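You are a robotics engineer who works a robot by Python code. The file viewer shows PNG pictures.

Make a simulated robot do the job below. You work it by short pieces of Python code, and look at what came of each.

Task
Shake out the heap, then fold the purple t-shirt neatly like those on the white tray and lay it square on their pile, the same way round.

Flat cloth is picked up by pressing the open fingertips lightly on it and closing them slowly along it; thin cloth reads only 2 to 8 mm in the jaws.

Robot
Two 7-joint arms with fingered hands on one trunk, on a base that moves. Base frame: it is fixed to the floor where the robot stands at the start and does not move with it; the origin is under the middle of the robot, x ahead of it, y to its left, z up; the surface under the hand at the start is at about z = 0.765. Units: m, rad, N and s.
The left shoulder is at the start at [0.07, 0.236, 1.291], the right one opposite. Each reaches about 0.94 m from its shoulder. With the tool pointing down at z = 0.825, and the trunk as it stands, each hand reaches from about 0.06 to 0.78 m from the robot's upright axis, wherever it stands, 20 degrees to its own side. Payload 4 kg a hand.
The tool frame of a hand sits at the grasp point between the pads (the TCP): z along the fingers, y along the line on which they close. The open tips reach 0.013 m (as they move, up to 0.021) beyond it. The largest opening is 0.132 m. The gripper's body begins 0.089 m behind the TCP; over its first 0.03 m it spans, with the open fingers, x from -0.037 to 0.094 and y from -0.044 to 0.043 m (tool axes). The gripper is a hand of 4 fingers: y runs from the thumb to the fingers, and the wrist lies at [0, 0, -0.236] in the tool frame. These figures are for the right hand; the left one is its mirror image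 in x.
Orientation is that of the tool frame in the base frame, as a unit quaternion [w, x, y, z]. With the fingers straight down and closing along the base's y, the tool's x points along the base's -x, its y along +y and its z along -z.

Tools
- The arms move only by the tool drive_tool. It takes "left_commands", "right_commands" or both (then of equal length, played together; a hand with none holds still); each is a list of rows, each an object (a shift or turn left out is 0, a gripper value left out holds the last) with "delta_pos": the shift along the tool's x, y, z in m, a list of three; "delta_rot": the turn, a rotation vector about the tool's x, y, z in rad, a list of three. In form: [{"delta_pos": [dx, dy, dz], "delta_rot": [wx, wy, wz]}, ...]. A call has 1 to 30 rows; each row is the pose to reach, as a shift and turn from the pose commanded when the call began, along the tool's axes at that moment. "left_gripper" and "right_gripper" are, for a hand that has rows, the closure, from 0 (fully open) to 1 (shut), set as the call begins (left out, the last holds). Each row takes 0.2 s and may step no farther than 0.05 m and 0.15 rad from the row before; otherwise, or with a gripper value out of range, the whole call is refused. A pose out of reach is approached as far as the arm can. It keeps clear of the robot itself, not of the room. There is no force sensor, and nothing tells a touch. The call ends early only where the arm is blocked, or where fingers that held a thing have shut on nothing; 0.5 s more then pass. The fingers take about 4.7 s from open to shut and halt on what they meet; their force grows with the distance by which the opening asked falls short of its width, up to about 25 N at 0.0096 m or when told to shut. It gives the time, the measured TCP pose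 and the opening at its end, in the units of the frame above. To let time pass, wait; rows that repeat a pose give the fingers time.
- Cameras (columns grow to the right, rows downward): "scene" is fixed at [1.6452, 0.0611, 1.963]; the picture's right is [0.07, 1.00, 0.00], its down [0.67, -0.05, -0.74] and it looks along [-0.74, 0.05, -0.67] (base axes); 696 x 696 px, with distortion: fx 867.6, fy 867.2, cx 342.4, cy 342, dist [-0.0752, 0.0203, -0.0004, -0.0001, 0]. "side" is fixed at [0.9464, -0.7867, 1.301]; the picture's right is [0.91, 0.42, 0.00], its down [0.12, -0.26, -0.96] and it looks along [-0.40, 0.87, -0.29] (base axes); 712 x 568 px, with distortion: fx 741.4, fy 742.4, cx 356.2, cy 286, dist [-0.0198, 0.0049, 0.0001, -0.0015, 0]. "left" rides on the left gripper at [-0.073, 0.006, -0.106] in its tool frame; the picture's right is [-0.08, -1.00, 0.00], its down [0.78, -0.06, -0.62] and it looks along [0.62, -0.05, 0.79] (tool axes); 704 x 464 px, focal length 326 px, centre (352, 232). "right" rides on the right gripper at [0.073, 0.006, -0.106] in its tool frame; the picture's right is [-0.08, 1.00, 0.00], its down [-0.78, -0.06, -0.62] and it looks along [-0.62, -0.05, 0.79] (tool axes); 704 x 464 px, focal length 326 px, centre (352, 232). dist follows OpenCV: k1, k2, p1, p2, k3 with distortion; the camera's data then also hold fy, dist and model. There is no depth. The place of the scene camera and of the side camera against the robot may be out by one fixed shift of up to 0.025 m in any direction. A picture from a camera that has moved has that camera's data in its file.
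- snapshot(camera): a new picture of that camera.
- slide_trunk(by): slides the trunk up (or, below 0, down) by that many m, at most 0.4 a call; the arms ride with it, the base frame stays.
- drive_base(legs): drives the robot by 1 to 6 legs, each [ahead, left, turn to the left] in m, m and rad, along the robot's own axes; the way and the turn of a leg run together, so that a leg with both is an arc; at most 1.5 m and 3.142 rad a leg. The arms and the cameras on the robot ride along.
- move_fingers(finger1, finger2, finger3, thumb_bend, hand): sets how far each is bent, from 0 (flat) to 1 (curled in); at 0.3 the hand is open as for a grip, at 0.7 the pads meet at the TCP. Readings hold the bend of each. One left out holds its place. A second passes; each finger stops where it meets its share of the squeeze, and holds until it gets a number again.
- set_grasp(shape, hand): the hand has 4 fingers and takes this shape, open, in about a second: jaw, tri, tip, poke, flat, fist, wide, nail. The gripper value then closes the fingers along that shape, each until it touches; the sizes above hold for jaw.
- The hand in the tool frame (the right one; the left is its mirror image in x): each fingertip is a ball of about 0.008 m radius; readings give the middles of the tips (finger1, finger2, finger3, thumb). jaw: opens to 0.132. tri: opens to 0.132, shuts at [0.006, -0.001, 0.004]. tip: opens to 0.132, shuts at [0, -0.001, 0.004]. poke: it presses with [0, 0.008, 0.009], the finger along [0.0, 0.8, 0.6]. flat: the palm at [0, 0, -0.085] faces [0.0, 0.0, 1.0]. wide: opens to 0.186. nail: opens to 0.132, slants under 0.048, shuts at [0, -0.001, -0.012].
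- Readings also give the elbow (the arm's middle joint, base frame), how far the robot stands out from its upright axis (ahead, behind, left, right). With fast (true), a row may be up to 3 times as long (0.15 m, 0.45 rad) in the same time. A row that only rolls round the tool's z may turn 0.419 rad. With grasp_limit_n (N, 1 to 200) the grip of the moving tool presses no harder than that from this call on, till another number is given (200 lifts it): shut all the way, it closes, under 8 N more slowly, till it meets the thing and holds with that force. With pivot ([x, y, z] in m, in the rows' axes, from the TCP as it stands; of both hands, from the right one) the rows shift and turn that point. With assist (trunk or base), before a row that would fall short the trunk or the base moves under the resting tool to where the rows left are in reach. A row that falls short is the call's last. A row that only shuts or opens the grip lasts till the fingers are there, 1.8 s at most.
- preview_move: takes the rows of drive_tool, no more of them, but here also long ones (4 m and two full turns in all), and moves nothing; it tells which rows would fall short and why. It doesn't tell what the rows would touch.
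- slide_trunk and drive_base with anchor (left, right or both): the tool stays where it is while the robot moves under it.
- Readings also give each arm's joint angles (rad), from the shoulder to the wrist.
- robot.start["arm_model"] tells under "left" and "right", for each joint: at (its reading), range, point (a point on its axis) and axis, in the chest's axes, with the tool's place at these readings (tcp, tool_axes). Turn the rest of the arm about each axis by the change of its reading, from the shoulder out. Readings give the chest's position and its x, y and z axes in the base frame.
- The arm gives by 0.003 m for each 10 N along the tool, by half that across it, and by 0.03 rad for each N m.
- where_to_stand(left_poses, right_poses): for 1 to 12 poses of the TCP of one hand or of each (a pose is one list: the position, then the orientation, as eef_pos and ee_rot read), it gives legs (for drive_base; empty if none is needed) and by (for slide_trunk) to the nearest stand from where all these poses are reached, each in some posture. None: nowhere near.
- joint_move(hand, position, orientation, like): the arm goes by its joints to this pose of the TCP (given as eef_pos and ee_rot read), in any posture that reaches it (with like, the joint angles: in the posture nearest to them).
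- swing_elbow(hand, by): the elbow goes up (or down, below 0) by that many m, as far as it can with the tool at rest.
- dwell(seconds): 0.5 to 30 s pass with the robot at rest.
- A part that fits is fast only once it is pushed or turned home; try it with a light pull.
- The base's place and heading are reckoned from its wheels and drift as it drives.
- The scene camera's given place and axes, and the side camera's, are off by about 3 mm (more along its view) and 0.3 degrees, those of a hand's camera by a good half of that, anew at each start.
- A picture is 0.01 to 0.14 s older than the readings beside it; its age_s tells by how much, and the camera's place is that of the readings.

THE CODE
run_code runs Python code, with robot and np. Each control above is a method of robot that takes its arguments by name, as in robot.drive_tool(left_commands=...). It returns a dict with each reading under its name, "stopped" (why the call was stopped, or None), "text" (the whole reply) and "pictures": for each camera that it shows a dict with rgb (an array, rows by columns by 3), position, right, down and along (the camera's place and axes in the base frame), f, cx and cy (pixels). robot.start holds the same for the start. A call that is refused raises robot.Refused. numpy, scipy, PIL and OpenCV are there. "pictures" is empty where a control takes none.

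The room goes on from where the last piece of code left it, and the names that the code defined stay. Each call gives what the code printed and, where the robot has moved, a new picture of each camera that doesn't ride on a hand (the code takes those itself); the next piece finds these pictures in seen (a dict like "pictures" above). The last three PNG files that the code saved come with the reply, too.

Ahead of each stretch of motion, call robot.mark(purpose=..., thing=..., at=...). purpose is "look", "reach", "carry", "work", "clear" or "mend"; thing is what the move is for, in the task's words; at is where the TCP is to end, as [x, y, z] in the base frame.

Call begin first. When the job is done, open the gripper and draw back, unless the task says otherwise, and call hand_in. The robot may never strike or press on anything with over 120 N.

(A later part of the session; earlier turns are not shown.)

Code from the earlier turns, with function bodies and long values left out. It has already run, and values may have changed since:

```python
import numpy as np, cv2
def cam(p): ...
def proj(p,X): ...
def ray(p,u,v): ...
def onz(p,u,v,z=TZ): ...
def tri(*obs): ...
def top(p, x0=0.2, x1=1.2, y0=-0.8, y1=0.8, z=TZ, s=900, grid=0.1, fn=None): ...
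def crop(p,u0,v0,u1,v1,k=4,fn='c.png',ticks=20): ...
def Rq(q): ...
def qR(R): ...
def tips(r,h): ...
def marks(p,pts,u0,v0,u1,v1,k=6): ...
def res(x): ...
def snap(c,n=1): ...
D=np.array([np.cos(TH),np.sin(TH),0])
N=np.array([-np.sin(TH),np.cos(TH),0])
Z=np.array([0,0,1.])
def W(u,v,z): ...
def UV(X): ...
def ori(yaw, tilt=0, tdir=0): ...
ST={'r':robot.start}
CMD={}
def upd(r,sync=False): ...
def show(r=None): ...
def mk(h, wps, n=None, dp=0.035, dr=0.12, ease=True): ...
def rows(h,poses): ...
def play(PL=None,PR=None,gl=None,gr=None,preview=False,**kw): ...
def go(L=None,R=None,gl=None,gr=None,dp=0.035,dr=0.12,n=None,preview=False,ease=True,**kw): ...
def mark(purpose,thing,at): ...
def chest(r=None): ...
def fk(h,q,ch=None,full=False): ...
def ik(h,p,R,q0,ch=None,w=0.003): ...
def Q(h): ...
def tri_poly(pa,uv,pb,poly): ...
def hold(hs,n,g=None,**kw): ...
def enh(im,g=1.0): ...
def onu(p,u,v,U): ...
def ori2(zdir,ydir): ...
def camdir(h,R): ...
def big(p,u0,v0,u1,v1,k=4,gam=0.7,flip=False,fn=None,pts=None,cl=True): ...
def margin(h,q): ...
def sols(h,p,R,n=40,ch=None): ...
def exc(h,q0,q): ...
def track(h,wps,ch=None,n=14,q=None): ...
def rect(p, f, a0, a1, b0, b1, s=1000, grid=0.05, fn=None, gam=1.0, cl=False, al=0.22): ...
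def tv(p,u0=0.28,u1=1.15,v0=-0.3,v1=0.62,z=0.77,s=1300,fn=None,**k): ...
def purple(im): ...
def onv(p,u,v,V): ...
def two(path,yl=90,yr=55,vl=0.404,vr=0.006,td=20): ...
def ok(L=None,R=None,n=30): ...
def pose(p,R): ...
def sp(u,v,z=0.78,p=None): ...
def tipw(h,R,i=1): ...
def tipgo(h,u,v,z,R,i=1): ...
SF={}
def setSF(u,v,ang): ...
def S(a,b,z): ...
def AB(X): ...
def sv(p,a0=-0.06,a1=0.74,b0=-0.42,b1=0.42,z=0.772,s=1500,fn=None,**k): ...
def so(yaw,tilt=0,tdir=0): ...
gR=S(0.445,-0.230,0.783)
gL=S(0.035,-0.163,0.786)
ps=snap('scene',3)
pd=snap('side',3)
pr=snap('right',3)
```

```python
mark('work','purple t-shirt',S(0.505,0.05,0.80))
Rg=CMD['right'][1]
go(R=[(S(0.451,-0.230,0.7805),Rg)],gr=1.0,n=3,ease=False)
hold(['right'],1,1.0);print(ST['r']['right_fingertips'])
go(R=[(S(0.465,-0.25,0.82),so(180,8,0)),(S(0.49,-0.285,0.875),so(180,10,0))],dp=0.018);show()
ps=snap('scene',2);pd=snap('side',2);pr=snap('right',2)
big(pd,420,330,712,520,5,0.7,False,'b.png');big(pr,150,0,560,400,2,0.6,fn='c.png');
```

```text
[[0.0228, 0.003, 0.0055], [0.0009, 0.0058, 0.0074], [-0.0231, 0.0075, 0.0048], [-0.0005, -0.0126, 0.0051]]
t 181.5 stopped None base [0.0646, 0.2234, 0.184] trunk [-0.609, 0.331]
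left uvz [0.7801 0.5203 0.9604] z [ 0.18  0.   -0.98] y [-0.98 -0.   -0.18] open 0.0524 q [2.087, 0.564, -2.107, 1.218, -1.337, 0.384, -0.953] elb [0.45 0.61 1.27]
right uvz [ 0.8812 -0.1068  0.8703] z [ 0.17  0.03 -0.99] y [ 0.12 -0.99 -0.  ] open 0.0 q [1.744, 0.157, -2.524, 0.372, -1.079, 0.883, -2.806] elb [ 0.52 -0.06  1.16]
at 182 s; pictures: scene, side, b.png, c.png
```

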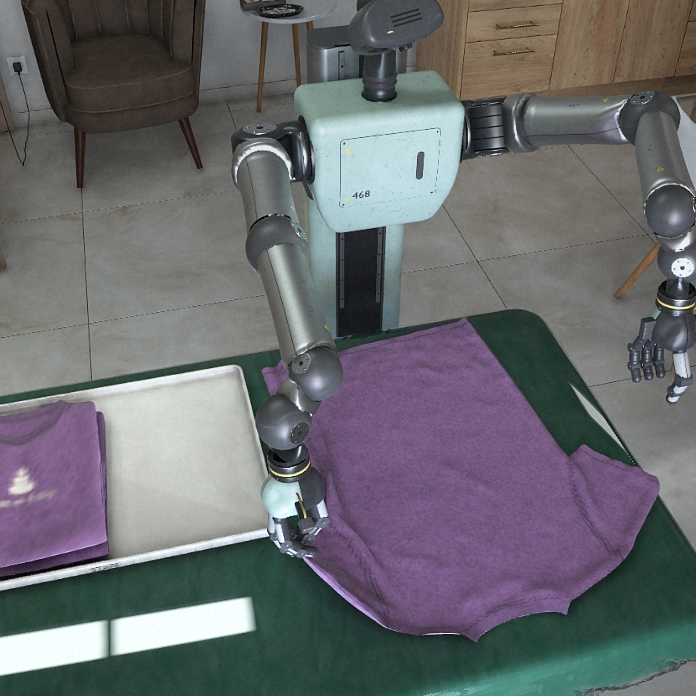

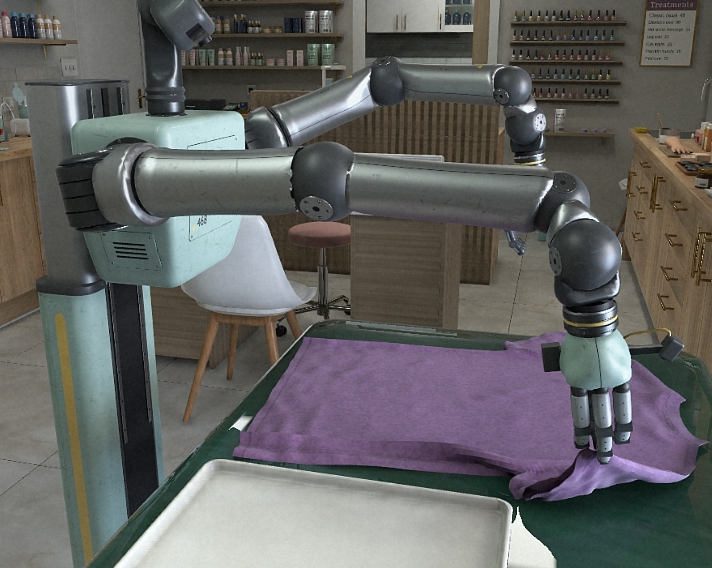

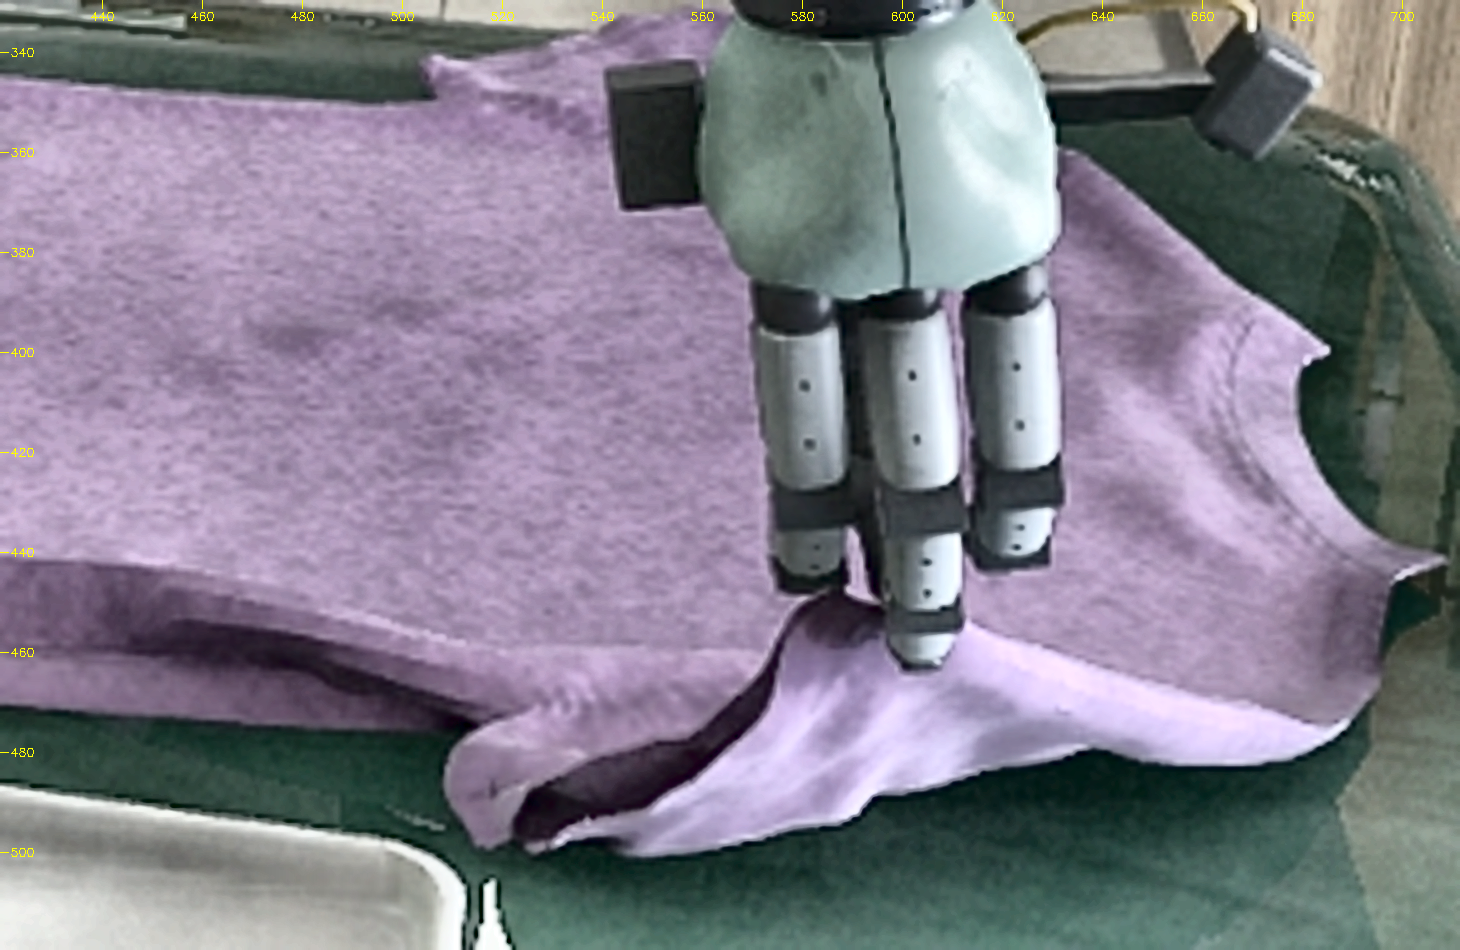

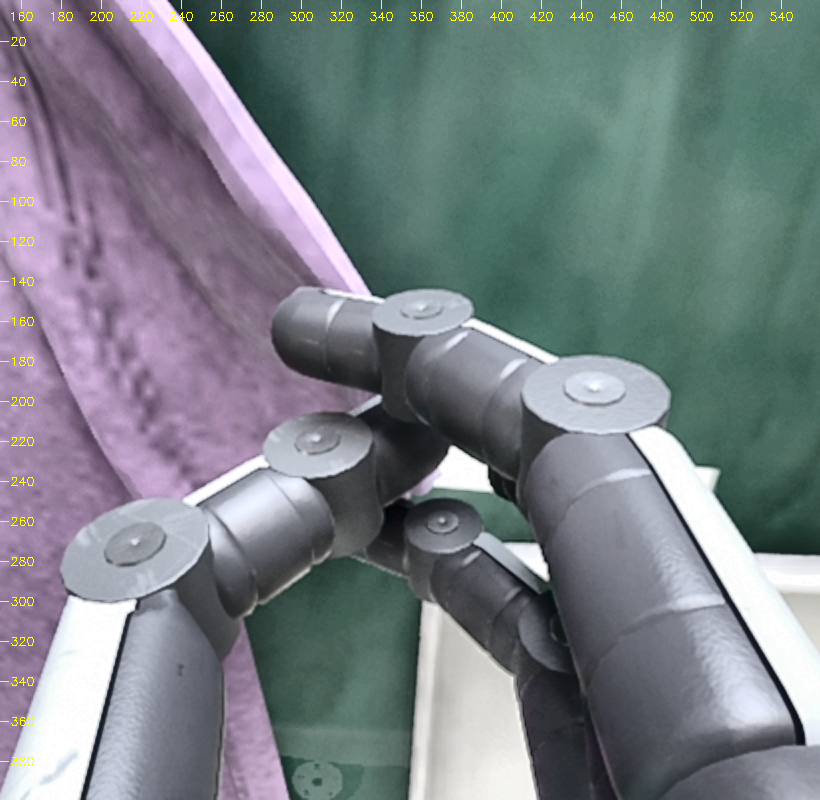

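```python
for t0 in (20,26,32):
    R1=[(S(0.495,-0.24,0.925),so(178,t0,5)),(S(0.505,-0.14,0.955),so(176,t0+6,15)),(S(0.51,-0.03,0.915),so(176,t0+10,22)),(S(0.51,0.03,0.85),so(176,t0+10,25)),(S(0.51,0.05,0.805),so(176,t0+10,25))]
    if ok(None,R1):
        print(t0);mark('work','purple t-shirt',R1[-1][0]);go(R=R1,dp=0.02);show();break
ps=snap('scene',3);pd=snap('side',3);pr=snap('right',2)
sv(ps,fn='a.png',gam=0.8,s=1300);big(pd,220,320,712,520,3,0.7,False,'b.png');big(pr,0,0,704,464,2,0.6,fn='c.png');
```

```text
20
t 187.8 stopped None base [0.0646, 0.2233, 0.184] trunk [-0.609, 0.331]
left uvz [0.7801 0.521  0.96  ] z [ 0.18  0.   -0.98] y [-0.98 -0.   -0.18] open 0.0524 q [2.098, 0.559, -2.133, 1.223, -1.321, 0.398, -0.944] elb [0.44 0.61 1.27]
right uvz [0.8642 0.2224 0.8051] z [ 0.43  0.26 -0.86] y [ 0.11 -0.96 -0.24] open 0.0 q [1.613, 0.159, -1.854, 1.033, -0.853, -0.019, -2.264] elb [ 0.52 -0.05  1.14]
at 188 s; pictures: scene, side, a.png, b.png, c.png
```

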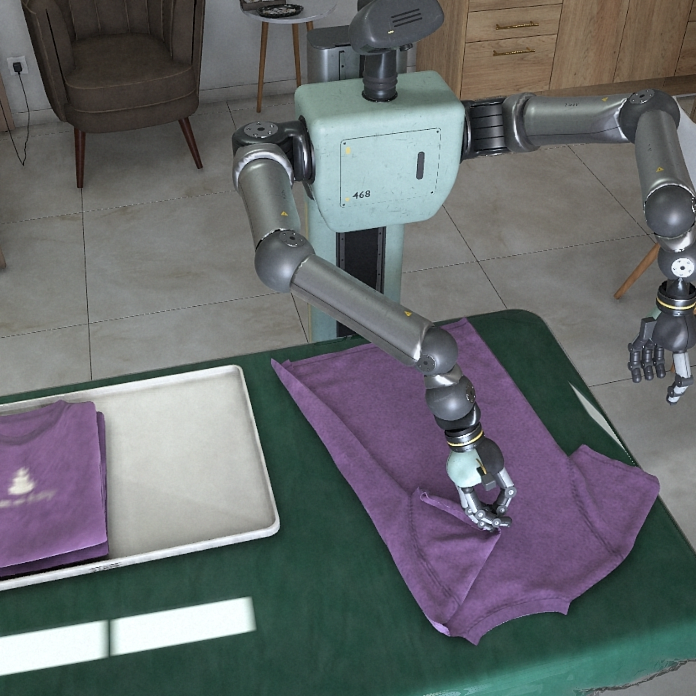

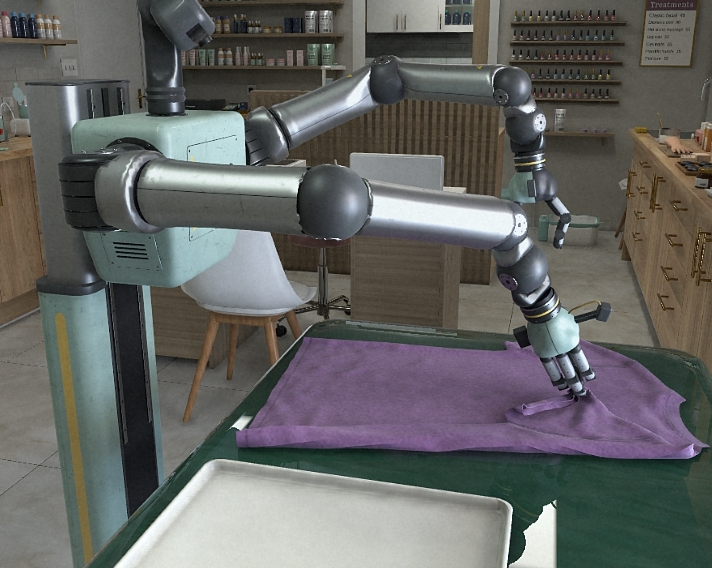

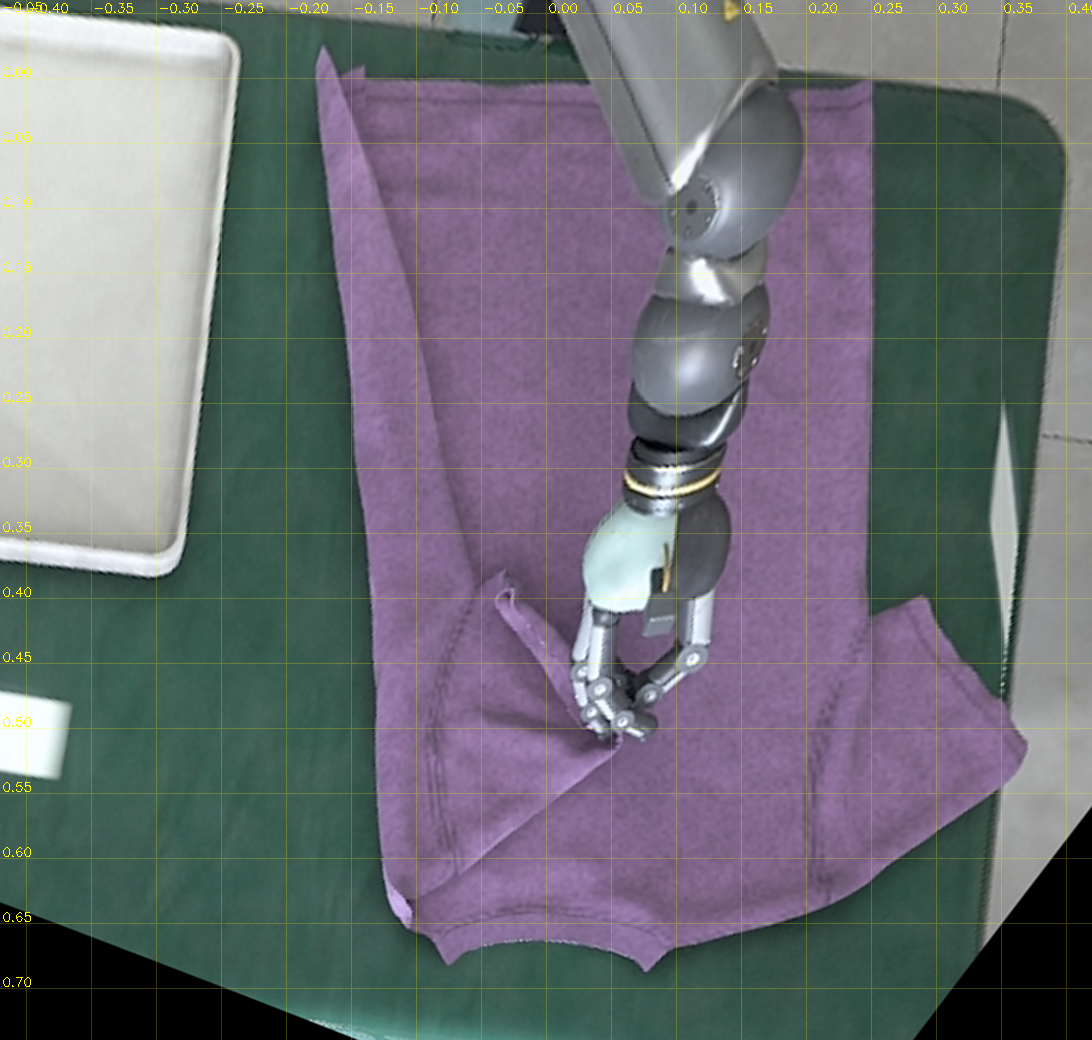

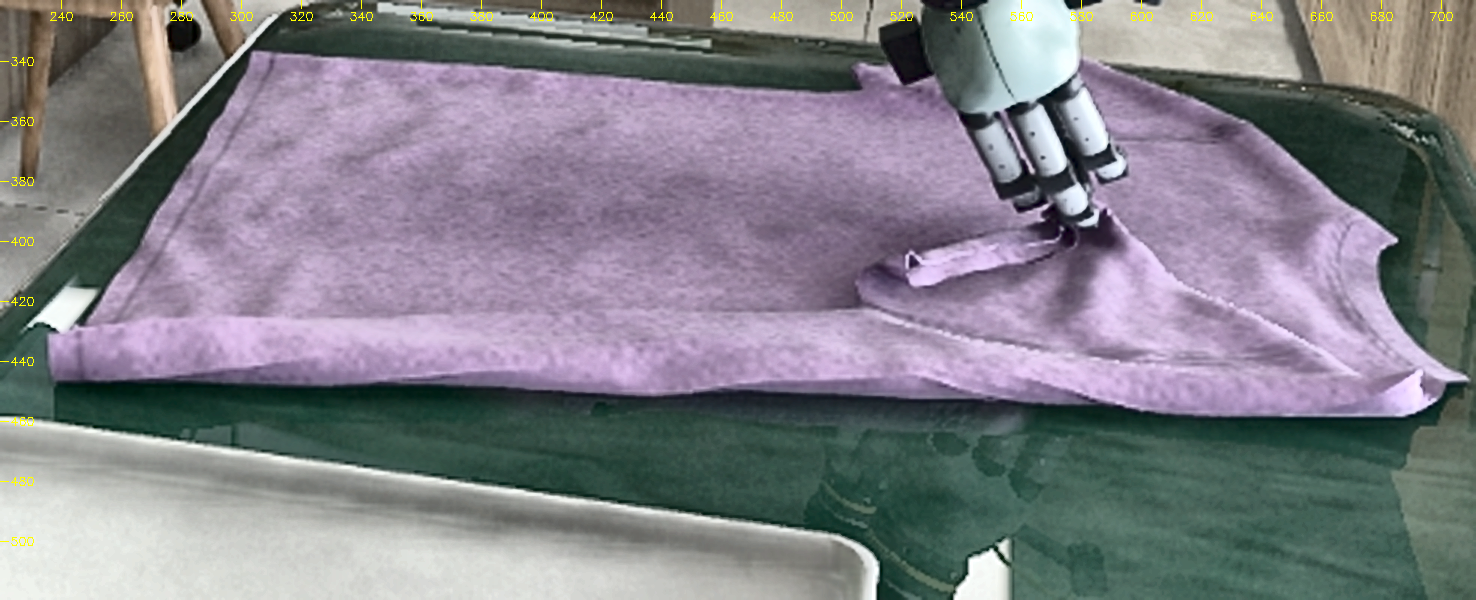

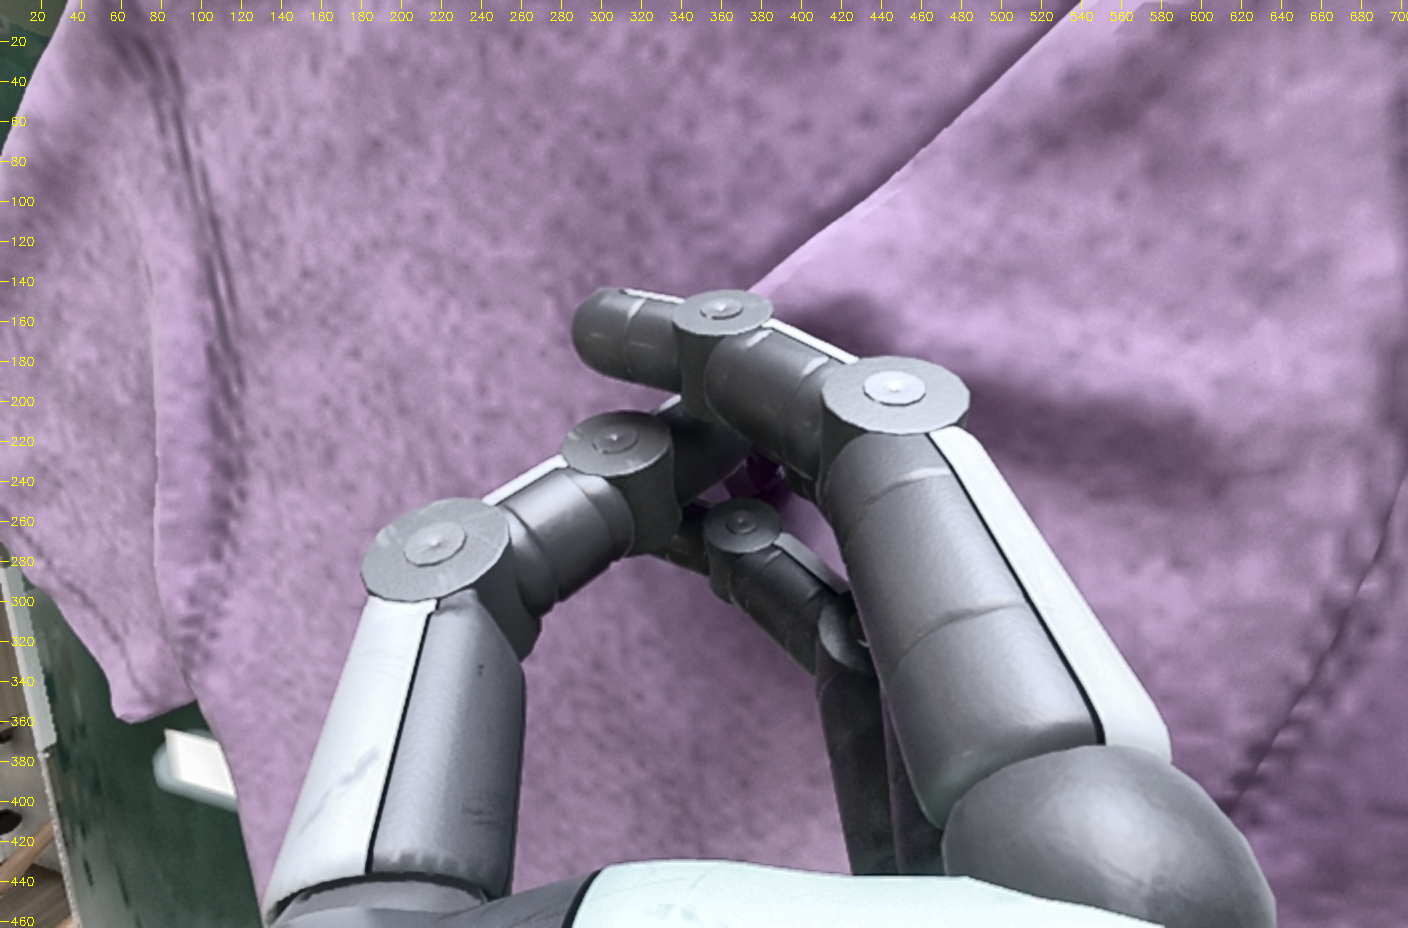

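```python
show()
Rc=CMD['right'][1]
R0=[(S(0.51,0.046,0.806),Rc)]
R1=[(S(0.50,0.05,0.87),so(176,26,25)),(S(0.25,-0.12,0.93),so(180,5,0)),(S(0.07,-0.21,0.90),so(180,12,180))]
if ok(None,R0+R1):
    mark('clear','purple t-shirt',R1[0][0]);go(R=R0,gr=0.72,n=7,ease=False);print(ST['r']['right_opening'])
    mark('reach','purple t-shirt',S(0.04,-0.16,0.785));go(R=R1,dp=0.03);show()
ps=snap('scene',5);pd=snap('side',5);pr=snap('right',5)
sv(ps,fn='a.png',gam=0.8,s=1300);big(pd,200,360,440,480,6,0.7,False,'b.png');big(pr,0,0,704,464,2,0.6,fn='c.png');
```

```text
t 187.8 stopped None base [0.0646, 0.2233, 0.184] trunk [-0.609, 0.331]
left uvz [0.7801 0.521  0.96  ] z [ 0.18  0.   -0.98] y [-0.98 -0.   -0.18] open 0.0524 q [2.098, 0.559, -2.133, 1.223, -1.321, 0.398, -0.944] elb [0.44 0.61 1.27]
right uvz [0.8642 0.2224 0.8051] z [ 0.43  0.26 -0.86] y [ 0.11 -0.96 -0.24] open 0.0 q [1.613, 0.159, -1.854, 1.033, -0.853, -0.019, -2.264] elb [ 0.52 -0.05  1.14]
0.0371
t 195.8 stopped None base [0.0646, 0.2233, 0.184] trunk [-0.609, 0.331]
left uvz [0.7796 0.52   0.9604] z [ 0.18  0.   -0.98] y [-0.98 -0.   -0.18] open 0.0524 q [2.094, 0.557, -2.133, 1.216, -1.319, 0.4, -0.946] elb [0.45 0.61 1.27]
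right uvz [ 0.4581 -0.0894  0.8979] z [-0.2  -0.03 -0.98] y [ 0.12 -0.99  0.  ] open 0.0371 q [2.393, 0.972, -2.3, 2.299, -1.381, 0.487, -2.086] elb [ 0.34 -0.3   1.27]
at 196 s; pictures: scene, side, a.png, b.png, c.png
```

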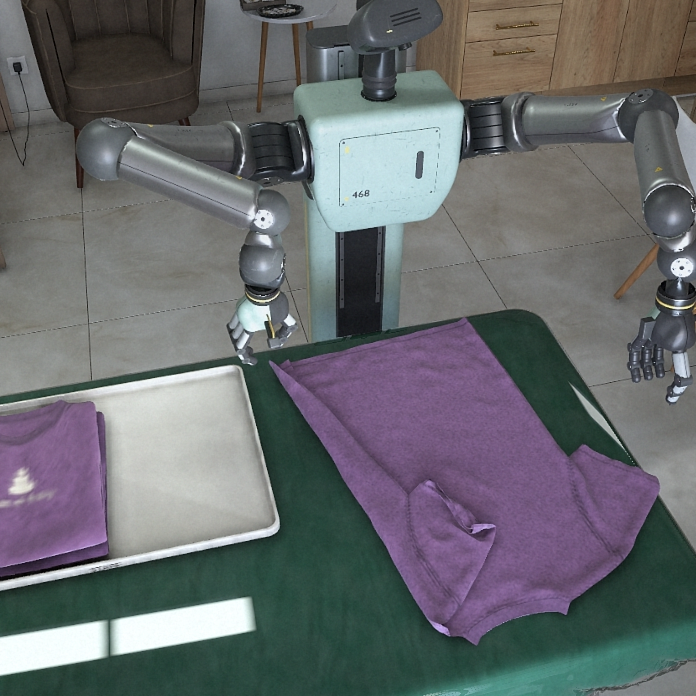

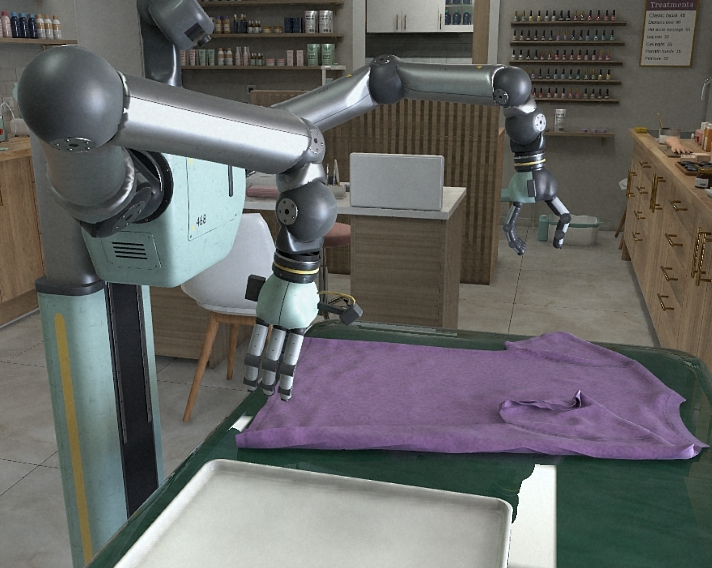

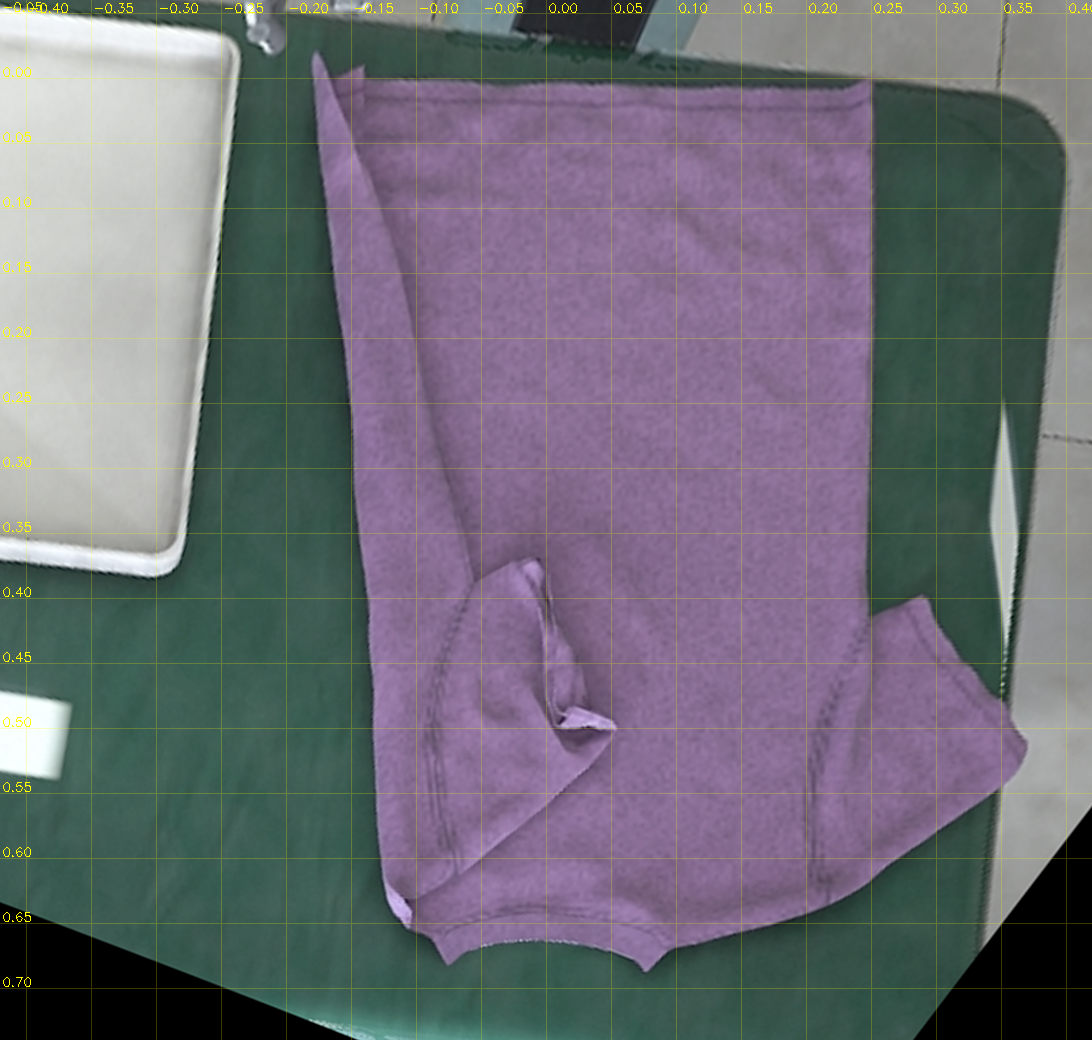

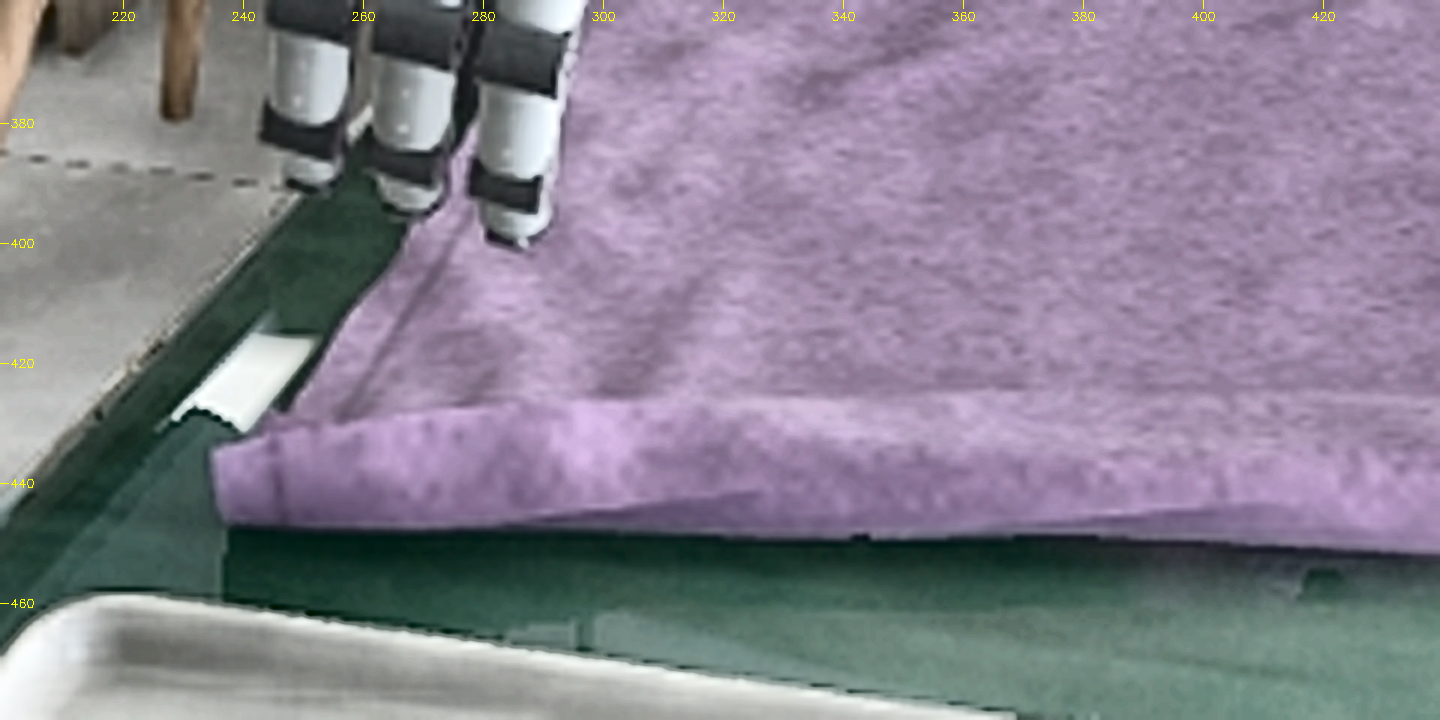

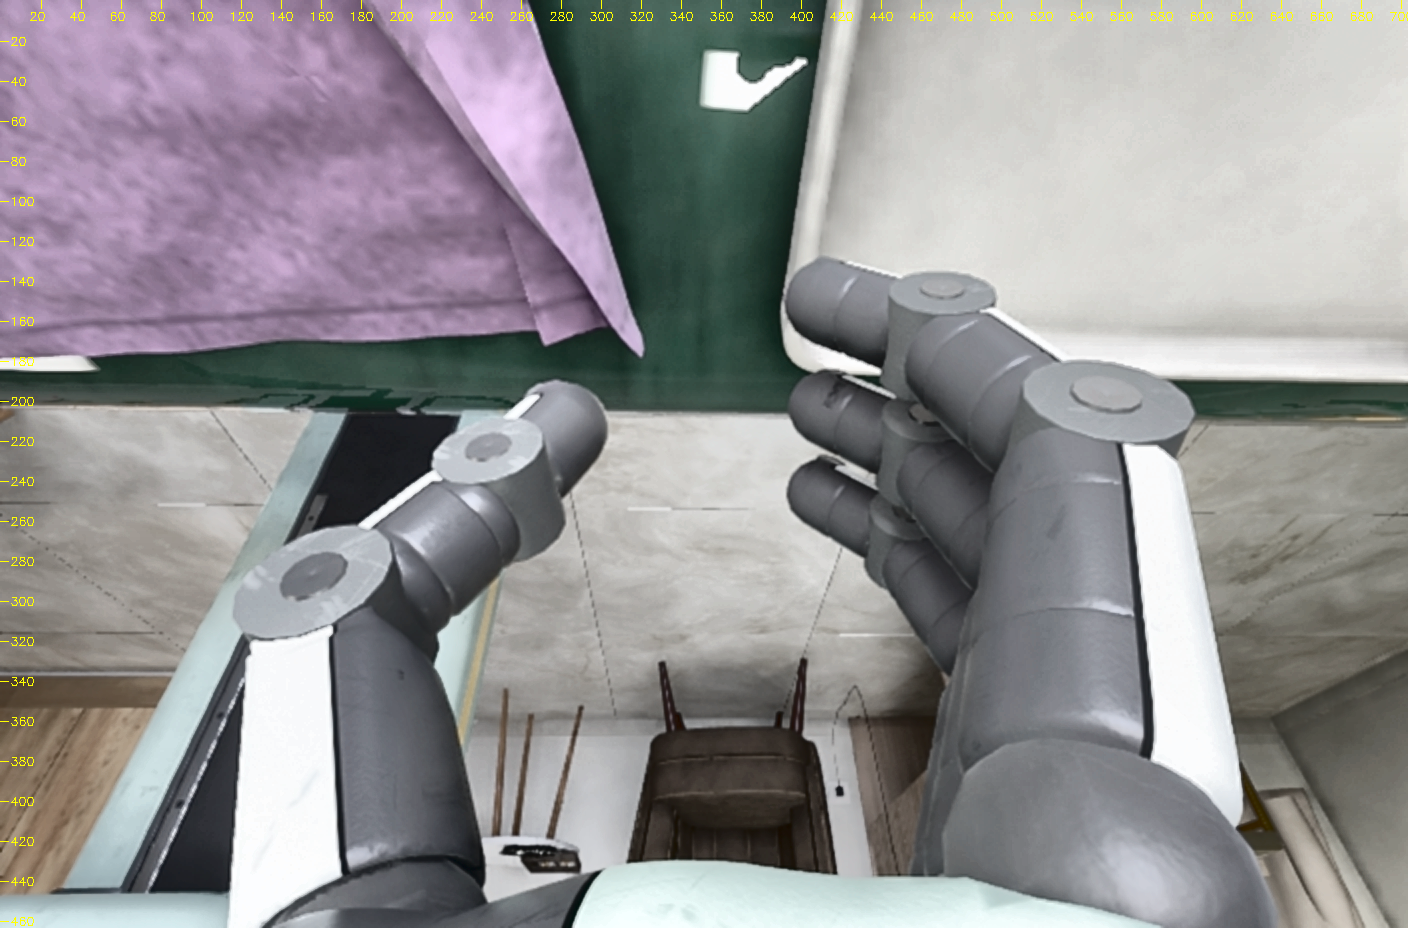

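```python
def sq(a,b,z=0.772,p=None): return tuple(proj(p or ps,S(a,b,z)[None])[0])
X,e=tri((ps,*sq(-0.02,-0.177)),(pr,321,178),(pd,235,434));print(AB(X),e)
for uv in [(296,150),(278,127),(250,88)]: print(AB(W(*tri_poly(pr,uv,pd,[(235,434),(260,429),(290,426),(330,425)])[0])))
X,e=tri((ps,*sq(-0.01,-0.141)),(pr,271,172));print('pleat',AB(X),e)
g=S(0.035,-0.168,0.790);Rh=so(180,10,180)
R0=[(g+0.045*Z,Rh),(g,Rh)];R1=[(S(0.035,-0.15,0.815),Rh),(S(0.035,-0.11,0.815),Rh),(S(0.035,-0.085,0.797),Rh)]
print(ok(None,R0+R1))
```

```text
[ 0.0025 -0.1835  0.7966] [0.002, 0.001, 0.0026]
[ 0.0344 -0.1726  0.8033]
[ 0.0522 -0.1648  0.8028]
[ 0.0787 -0.1552  0.8028]
pleat [ 0.0035 -0.1447  0.7854] [0.0002, 0.0002]
True
at 196 s; pictures: scene, side
```

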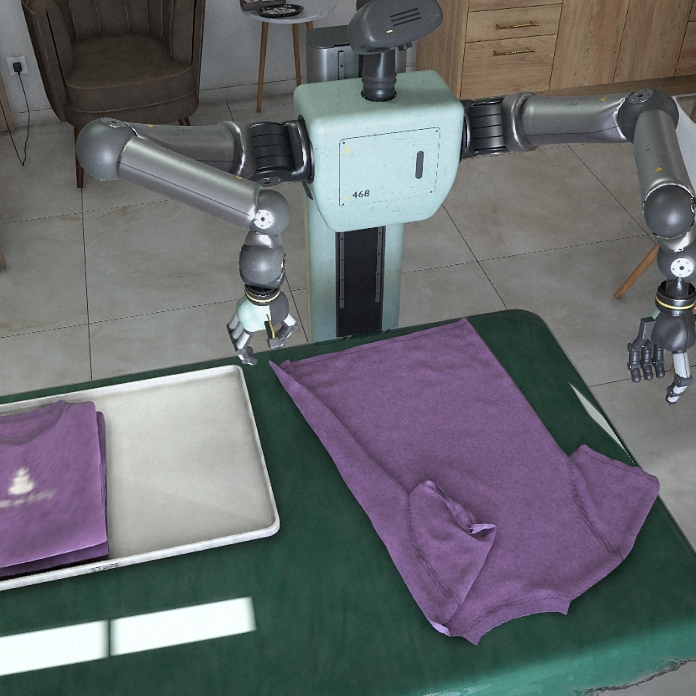

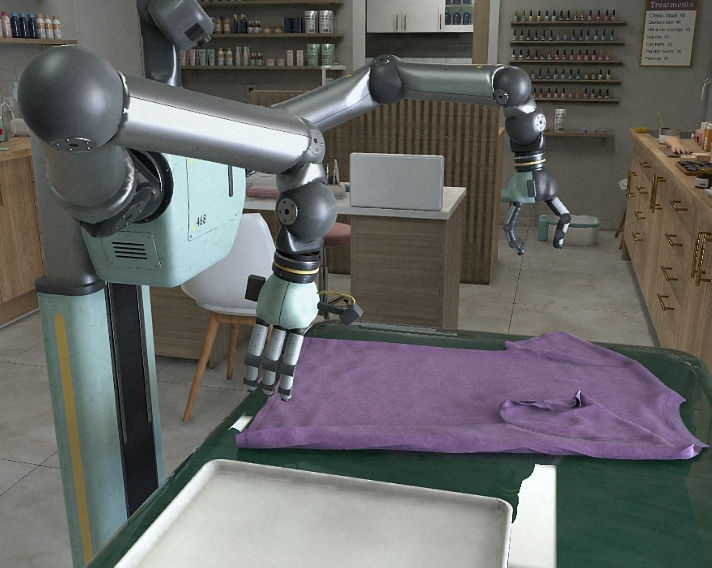

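```python
g=S(0.033,-0.174,0.794)
mark('reach','purple t-shirt',g);go(R=[(g+0.04*Z,Rh),(g,Rh)],gr=0.82,dp=0.02)
hold(['right'],2,1.0);print(ST['r']['right_fingertips'])
R1=[(S(0.033,-0.155,0.815),Rh),(S(0.033,-0.11,0.818),Rh),(S(0.033,-0.078,0.80),Rh)]
mark('work','purple t-shirt',R1[-1][0]);go(R=R1,dp=0.012);show()
ps=snap('scene',4);pd=snap('side',4);pr=snap('right',3)
sv(ps,fn='a.png',gam=0.8,s=1300);big(pd,200,360,440,480,6,0.7,False,'b.png');big(pr,0,0,704,464,2,0.6,fn='c.png');
```

```text
[[0.0223, -0.0111, -0.0014], [0.0, 0.0109, 0.0072], [-0.0231, -0.0105, -0.0005], [-0.0004, -0.0037, 0.0032]]
t 203.4 stopped None base [0.0646, 0.2233, 0.184] trunk [-0.609, 0.331]
left uvz [0.7796 0.5205 0.9604] z [ 0.18  0.   -0.98] y [-0.98 -0.   -0.18] open 0.0524 q [2.094, 0.557, -2.133, 1.22, -1.318, 0.4, -0.946] elb [0.45 0.61 1.27]
right uvz [0.4065 0.0379 0.7981] z [-0.17 -0.02 -0.99] y [ 0.12 -0.99 -0.  ] open 0.0 q [1.986, 0.646, -2.143, 2.449, -1.114, 0.148, -1.553] elb [ 0.45 -0.21  1.23]
at 203 s; pictures: scene, side, a.png, b.png, c.png
```

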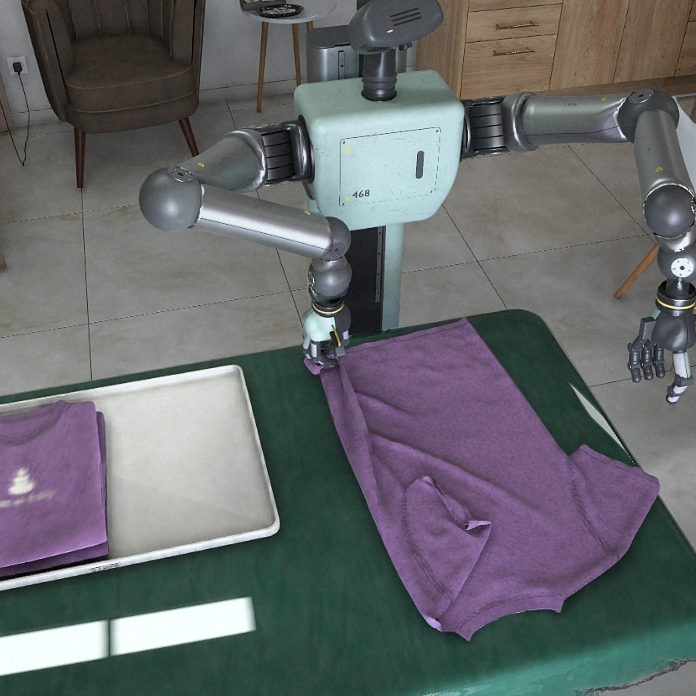

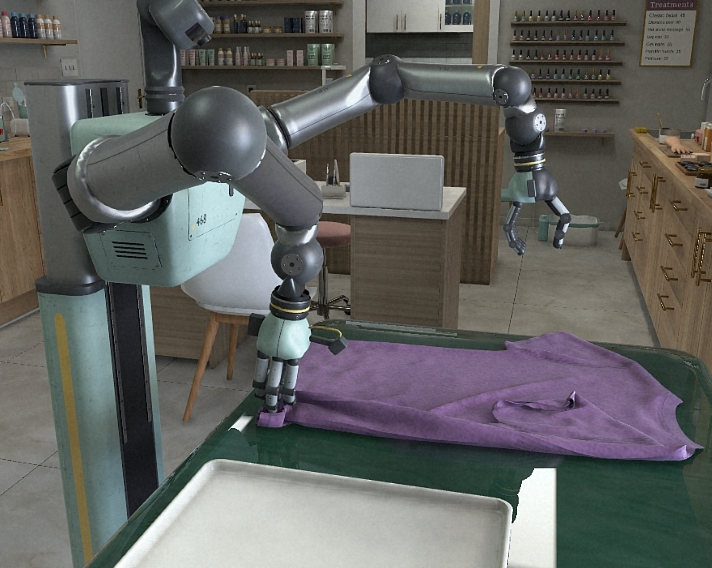

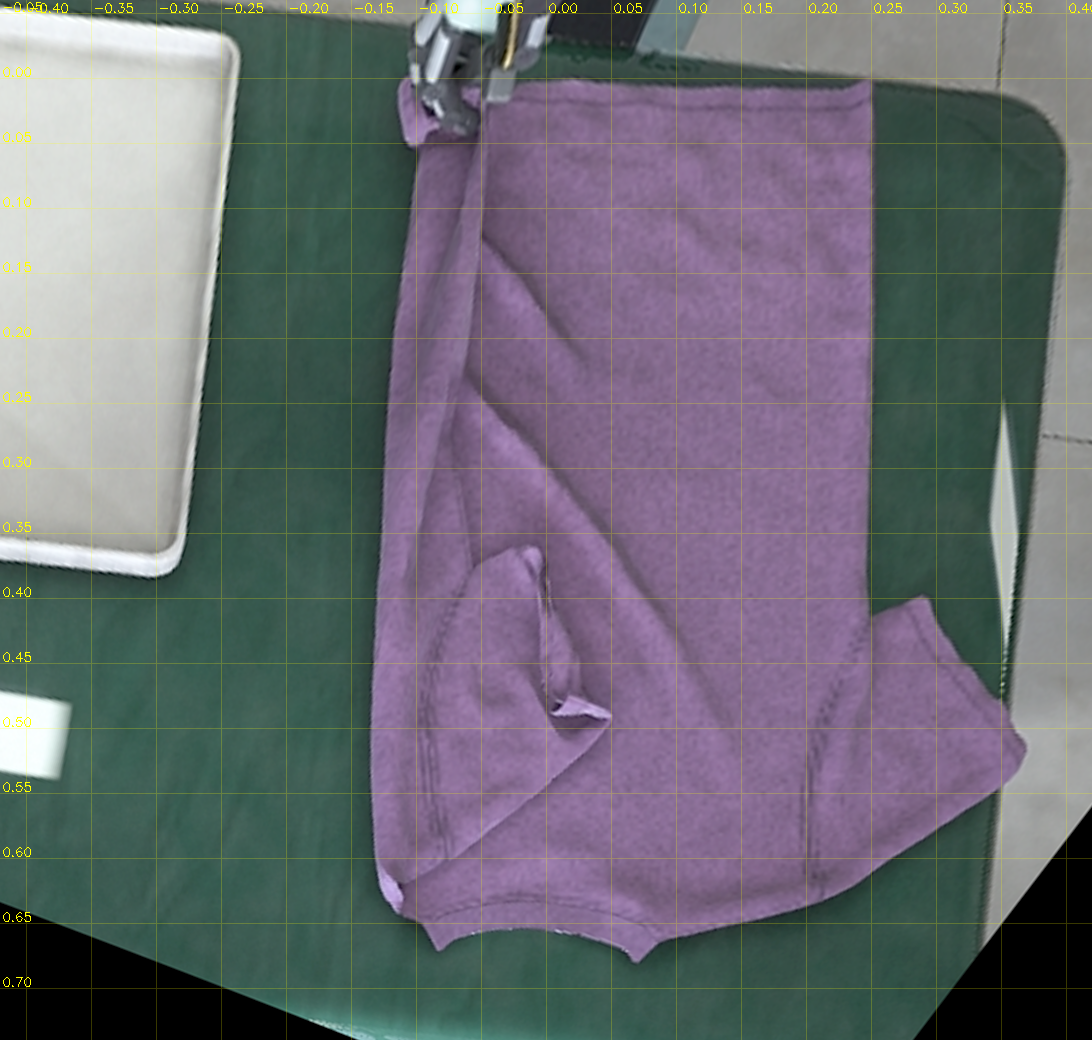

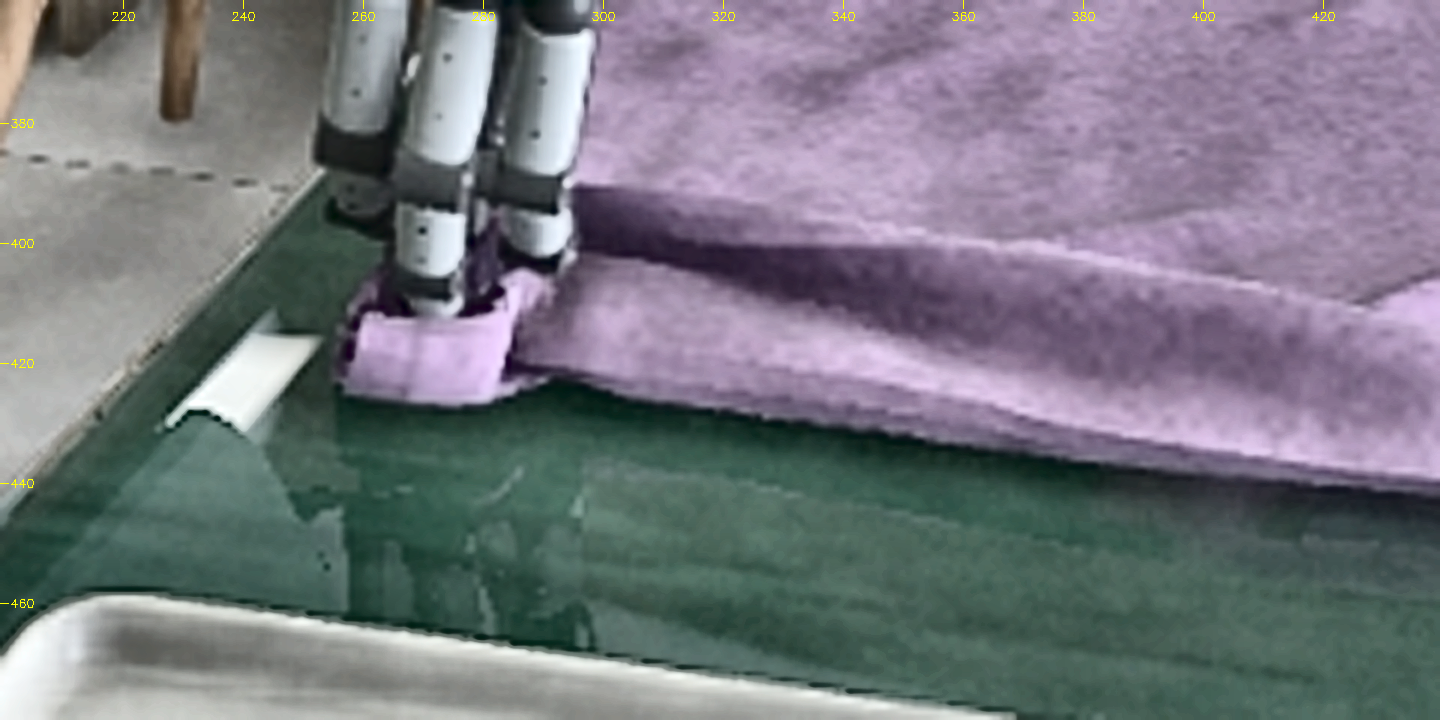

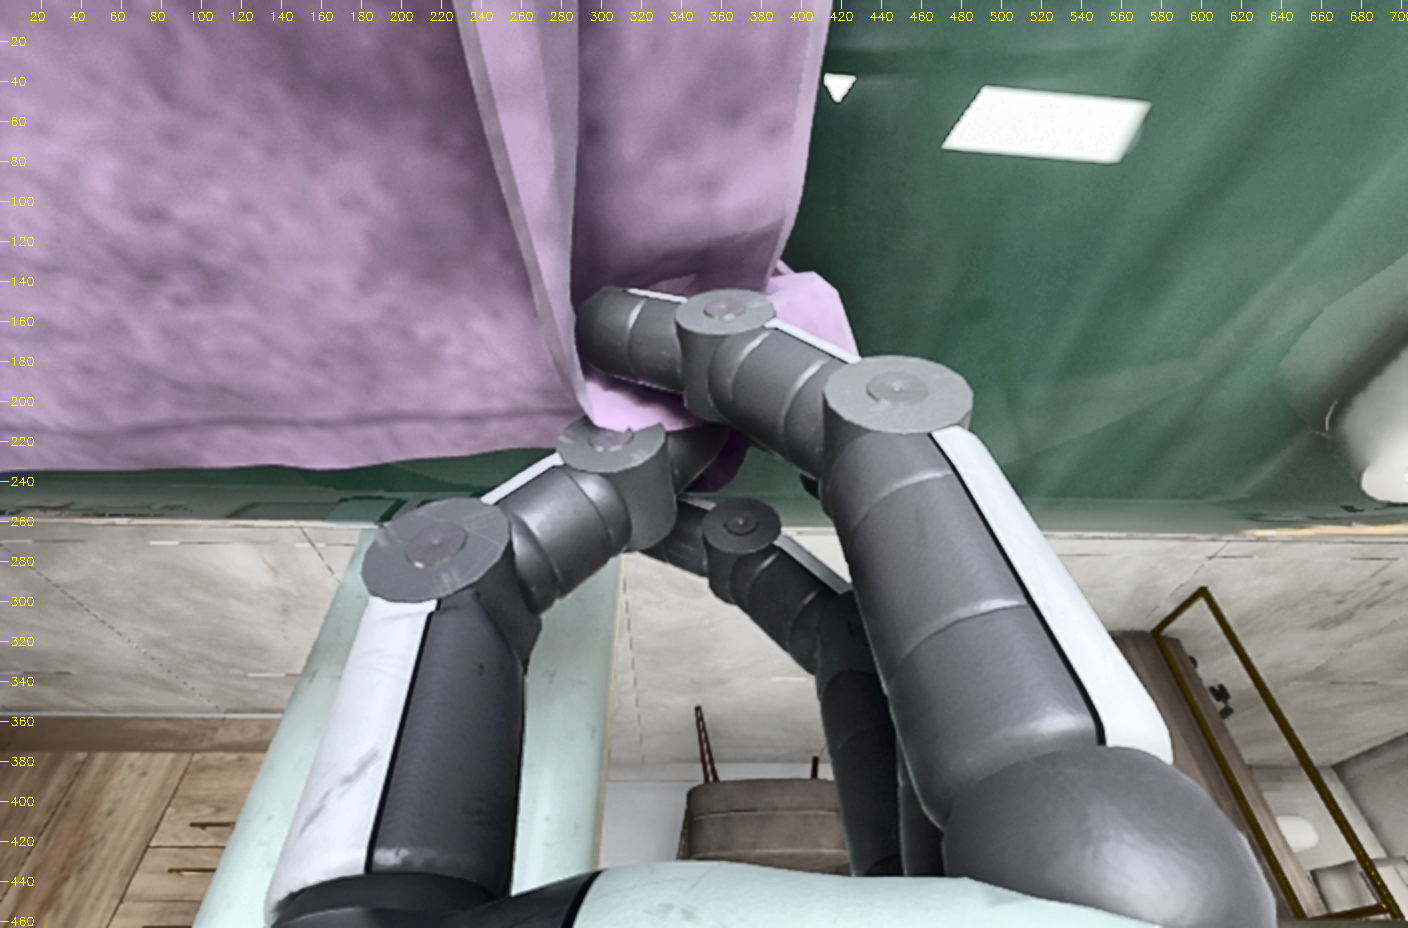

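```python
t=S(0.033,-0.20,0.792)
mark('mend','purple t-shirt',t)
r=upd(robot.move_fingers(finger1=0.58,finger3=0.58,hand='right'));print(r['right_bend'],r['right_fingertips'],r['right_shape'])
go(R=[(S(0.033,-0.15,0.797),Rh),(t,Rh)],dp=0.014);show();print(ST['r']['right_bend'],ST['r']['right_fingertips'])
ps=snap('scene',4);pd=snap('side',4);pr=snap('right',3)
sv(ps,fn='a.png',gam=0.8,s=1300);big(pd,200,380,520,480,5,0.7,False,'b.png');big(pr,0,0,704,464,2,0.6,fn='c.png');
```

```text
[0.67, 0.64, 0.66, 0.71] [[0.0231, 0.0143, 0.0042], [0.0, 0.0151, 0.0086], [-0.0236, 0.015, 0.0037], [-0.0004, 0.0006, 0.0002]] fingers
t 207.5 stopped None base [0.0646, 0.2234, 0.184] trunk [-0.609, 0.331]
left uvz [0.7797 0.5203 0.9604] z [ 0.18  0.   -0.98] y [-0.98 -0.   -0.18] open 0.0524 q [2.094, 0.557, -2.133, 1.218, -1.318, 0.4, -0.946] elb [0.45 0.61 1.27]
right uvz [ 0.4211 -0.0834  0.7898] z [-0.17 -0.02 -0.99] y [ 0.12 -0.99 -0.01] open 0.0201 q [2.098, 1.042, -2.334, 2.398, -1.248, 0.115, -2.009] elb [ 0.35 -0.31  1.21]
[0.58, 0.64, 0.57, 0.72] [[0.0227, 0.0277, 0.0049], [0.0, 0.0151, 0.0086], [-0.0231, 0.0286, 0.0047], [-0.0004, 0.0023, -0.0011]]
at 208 s; pictures: scene, side, a.png, b.png, c.png
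```

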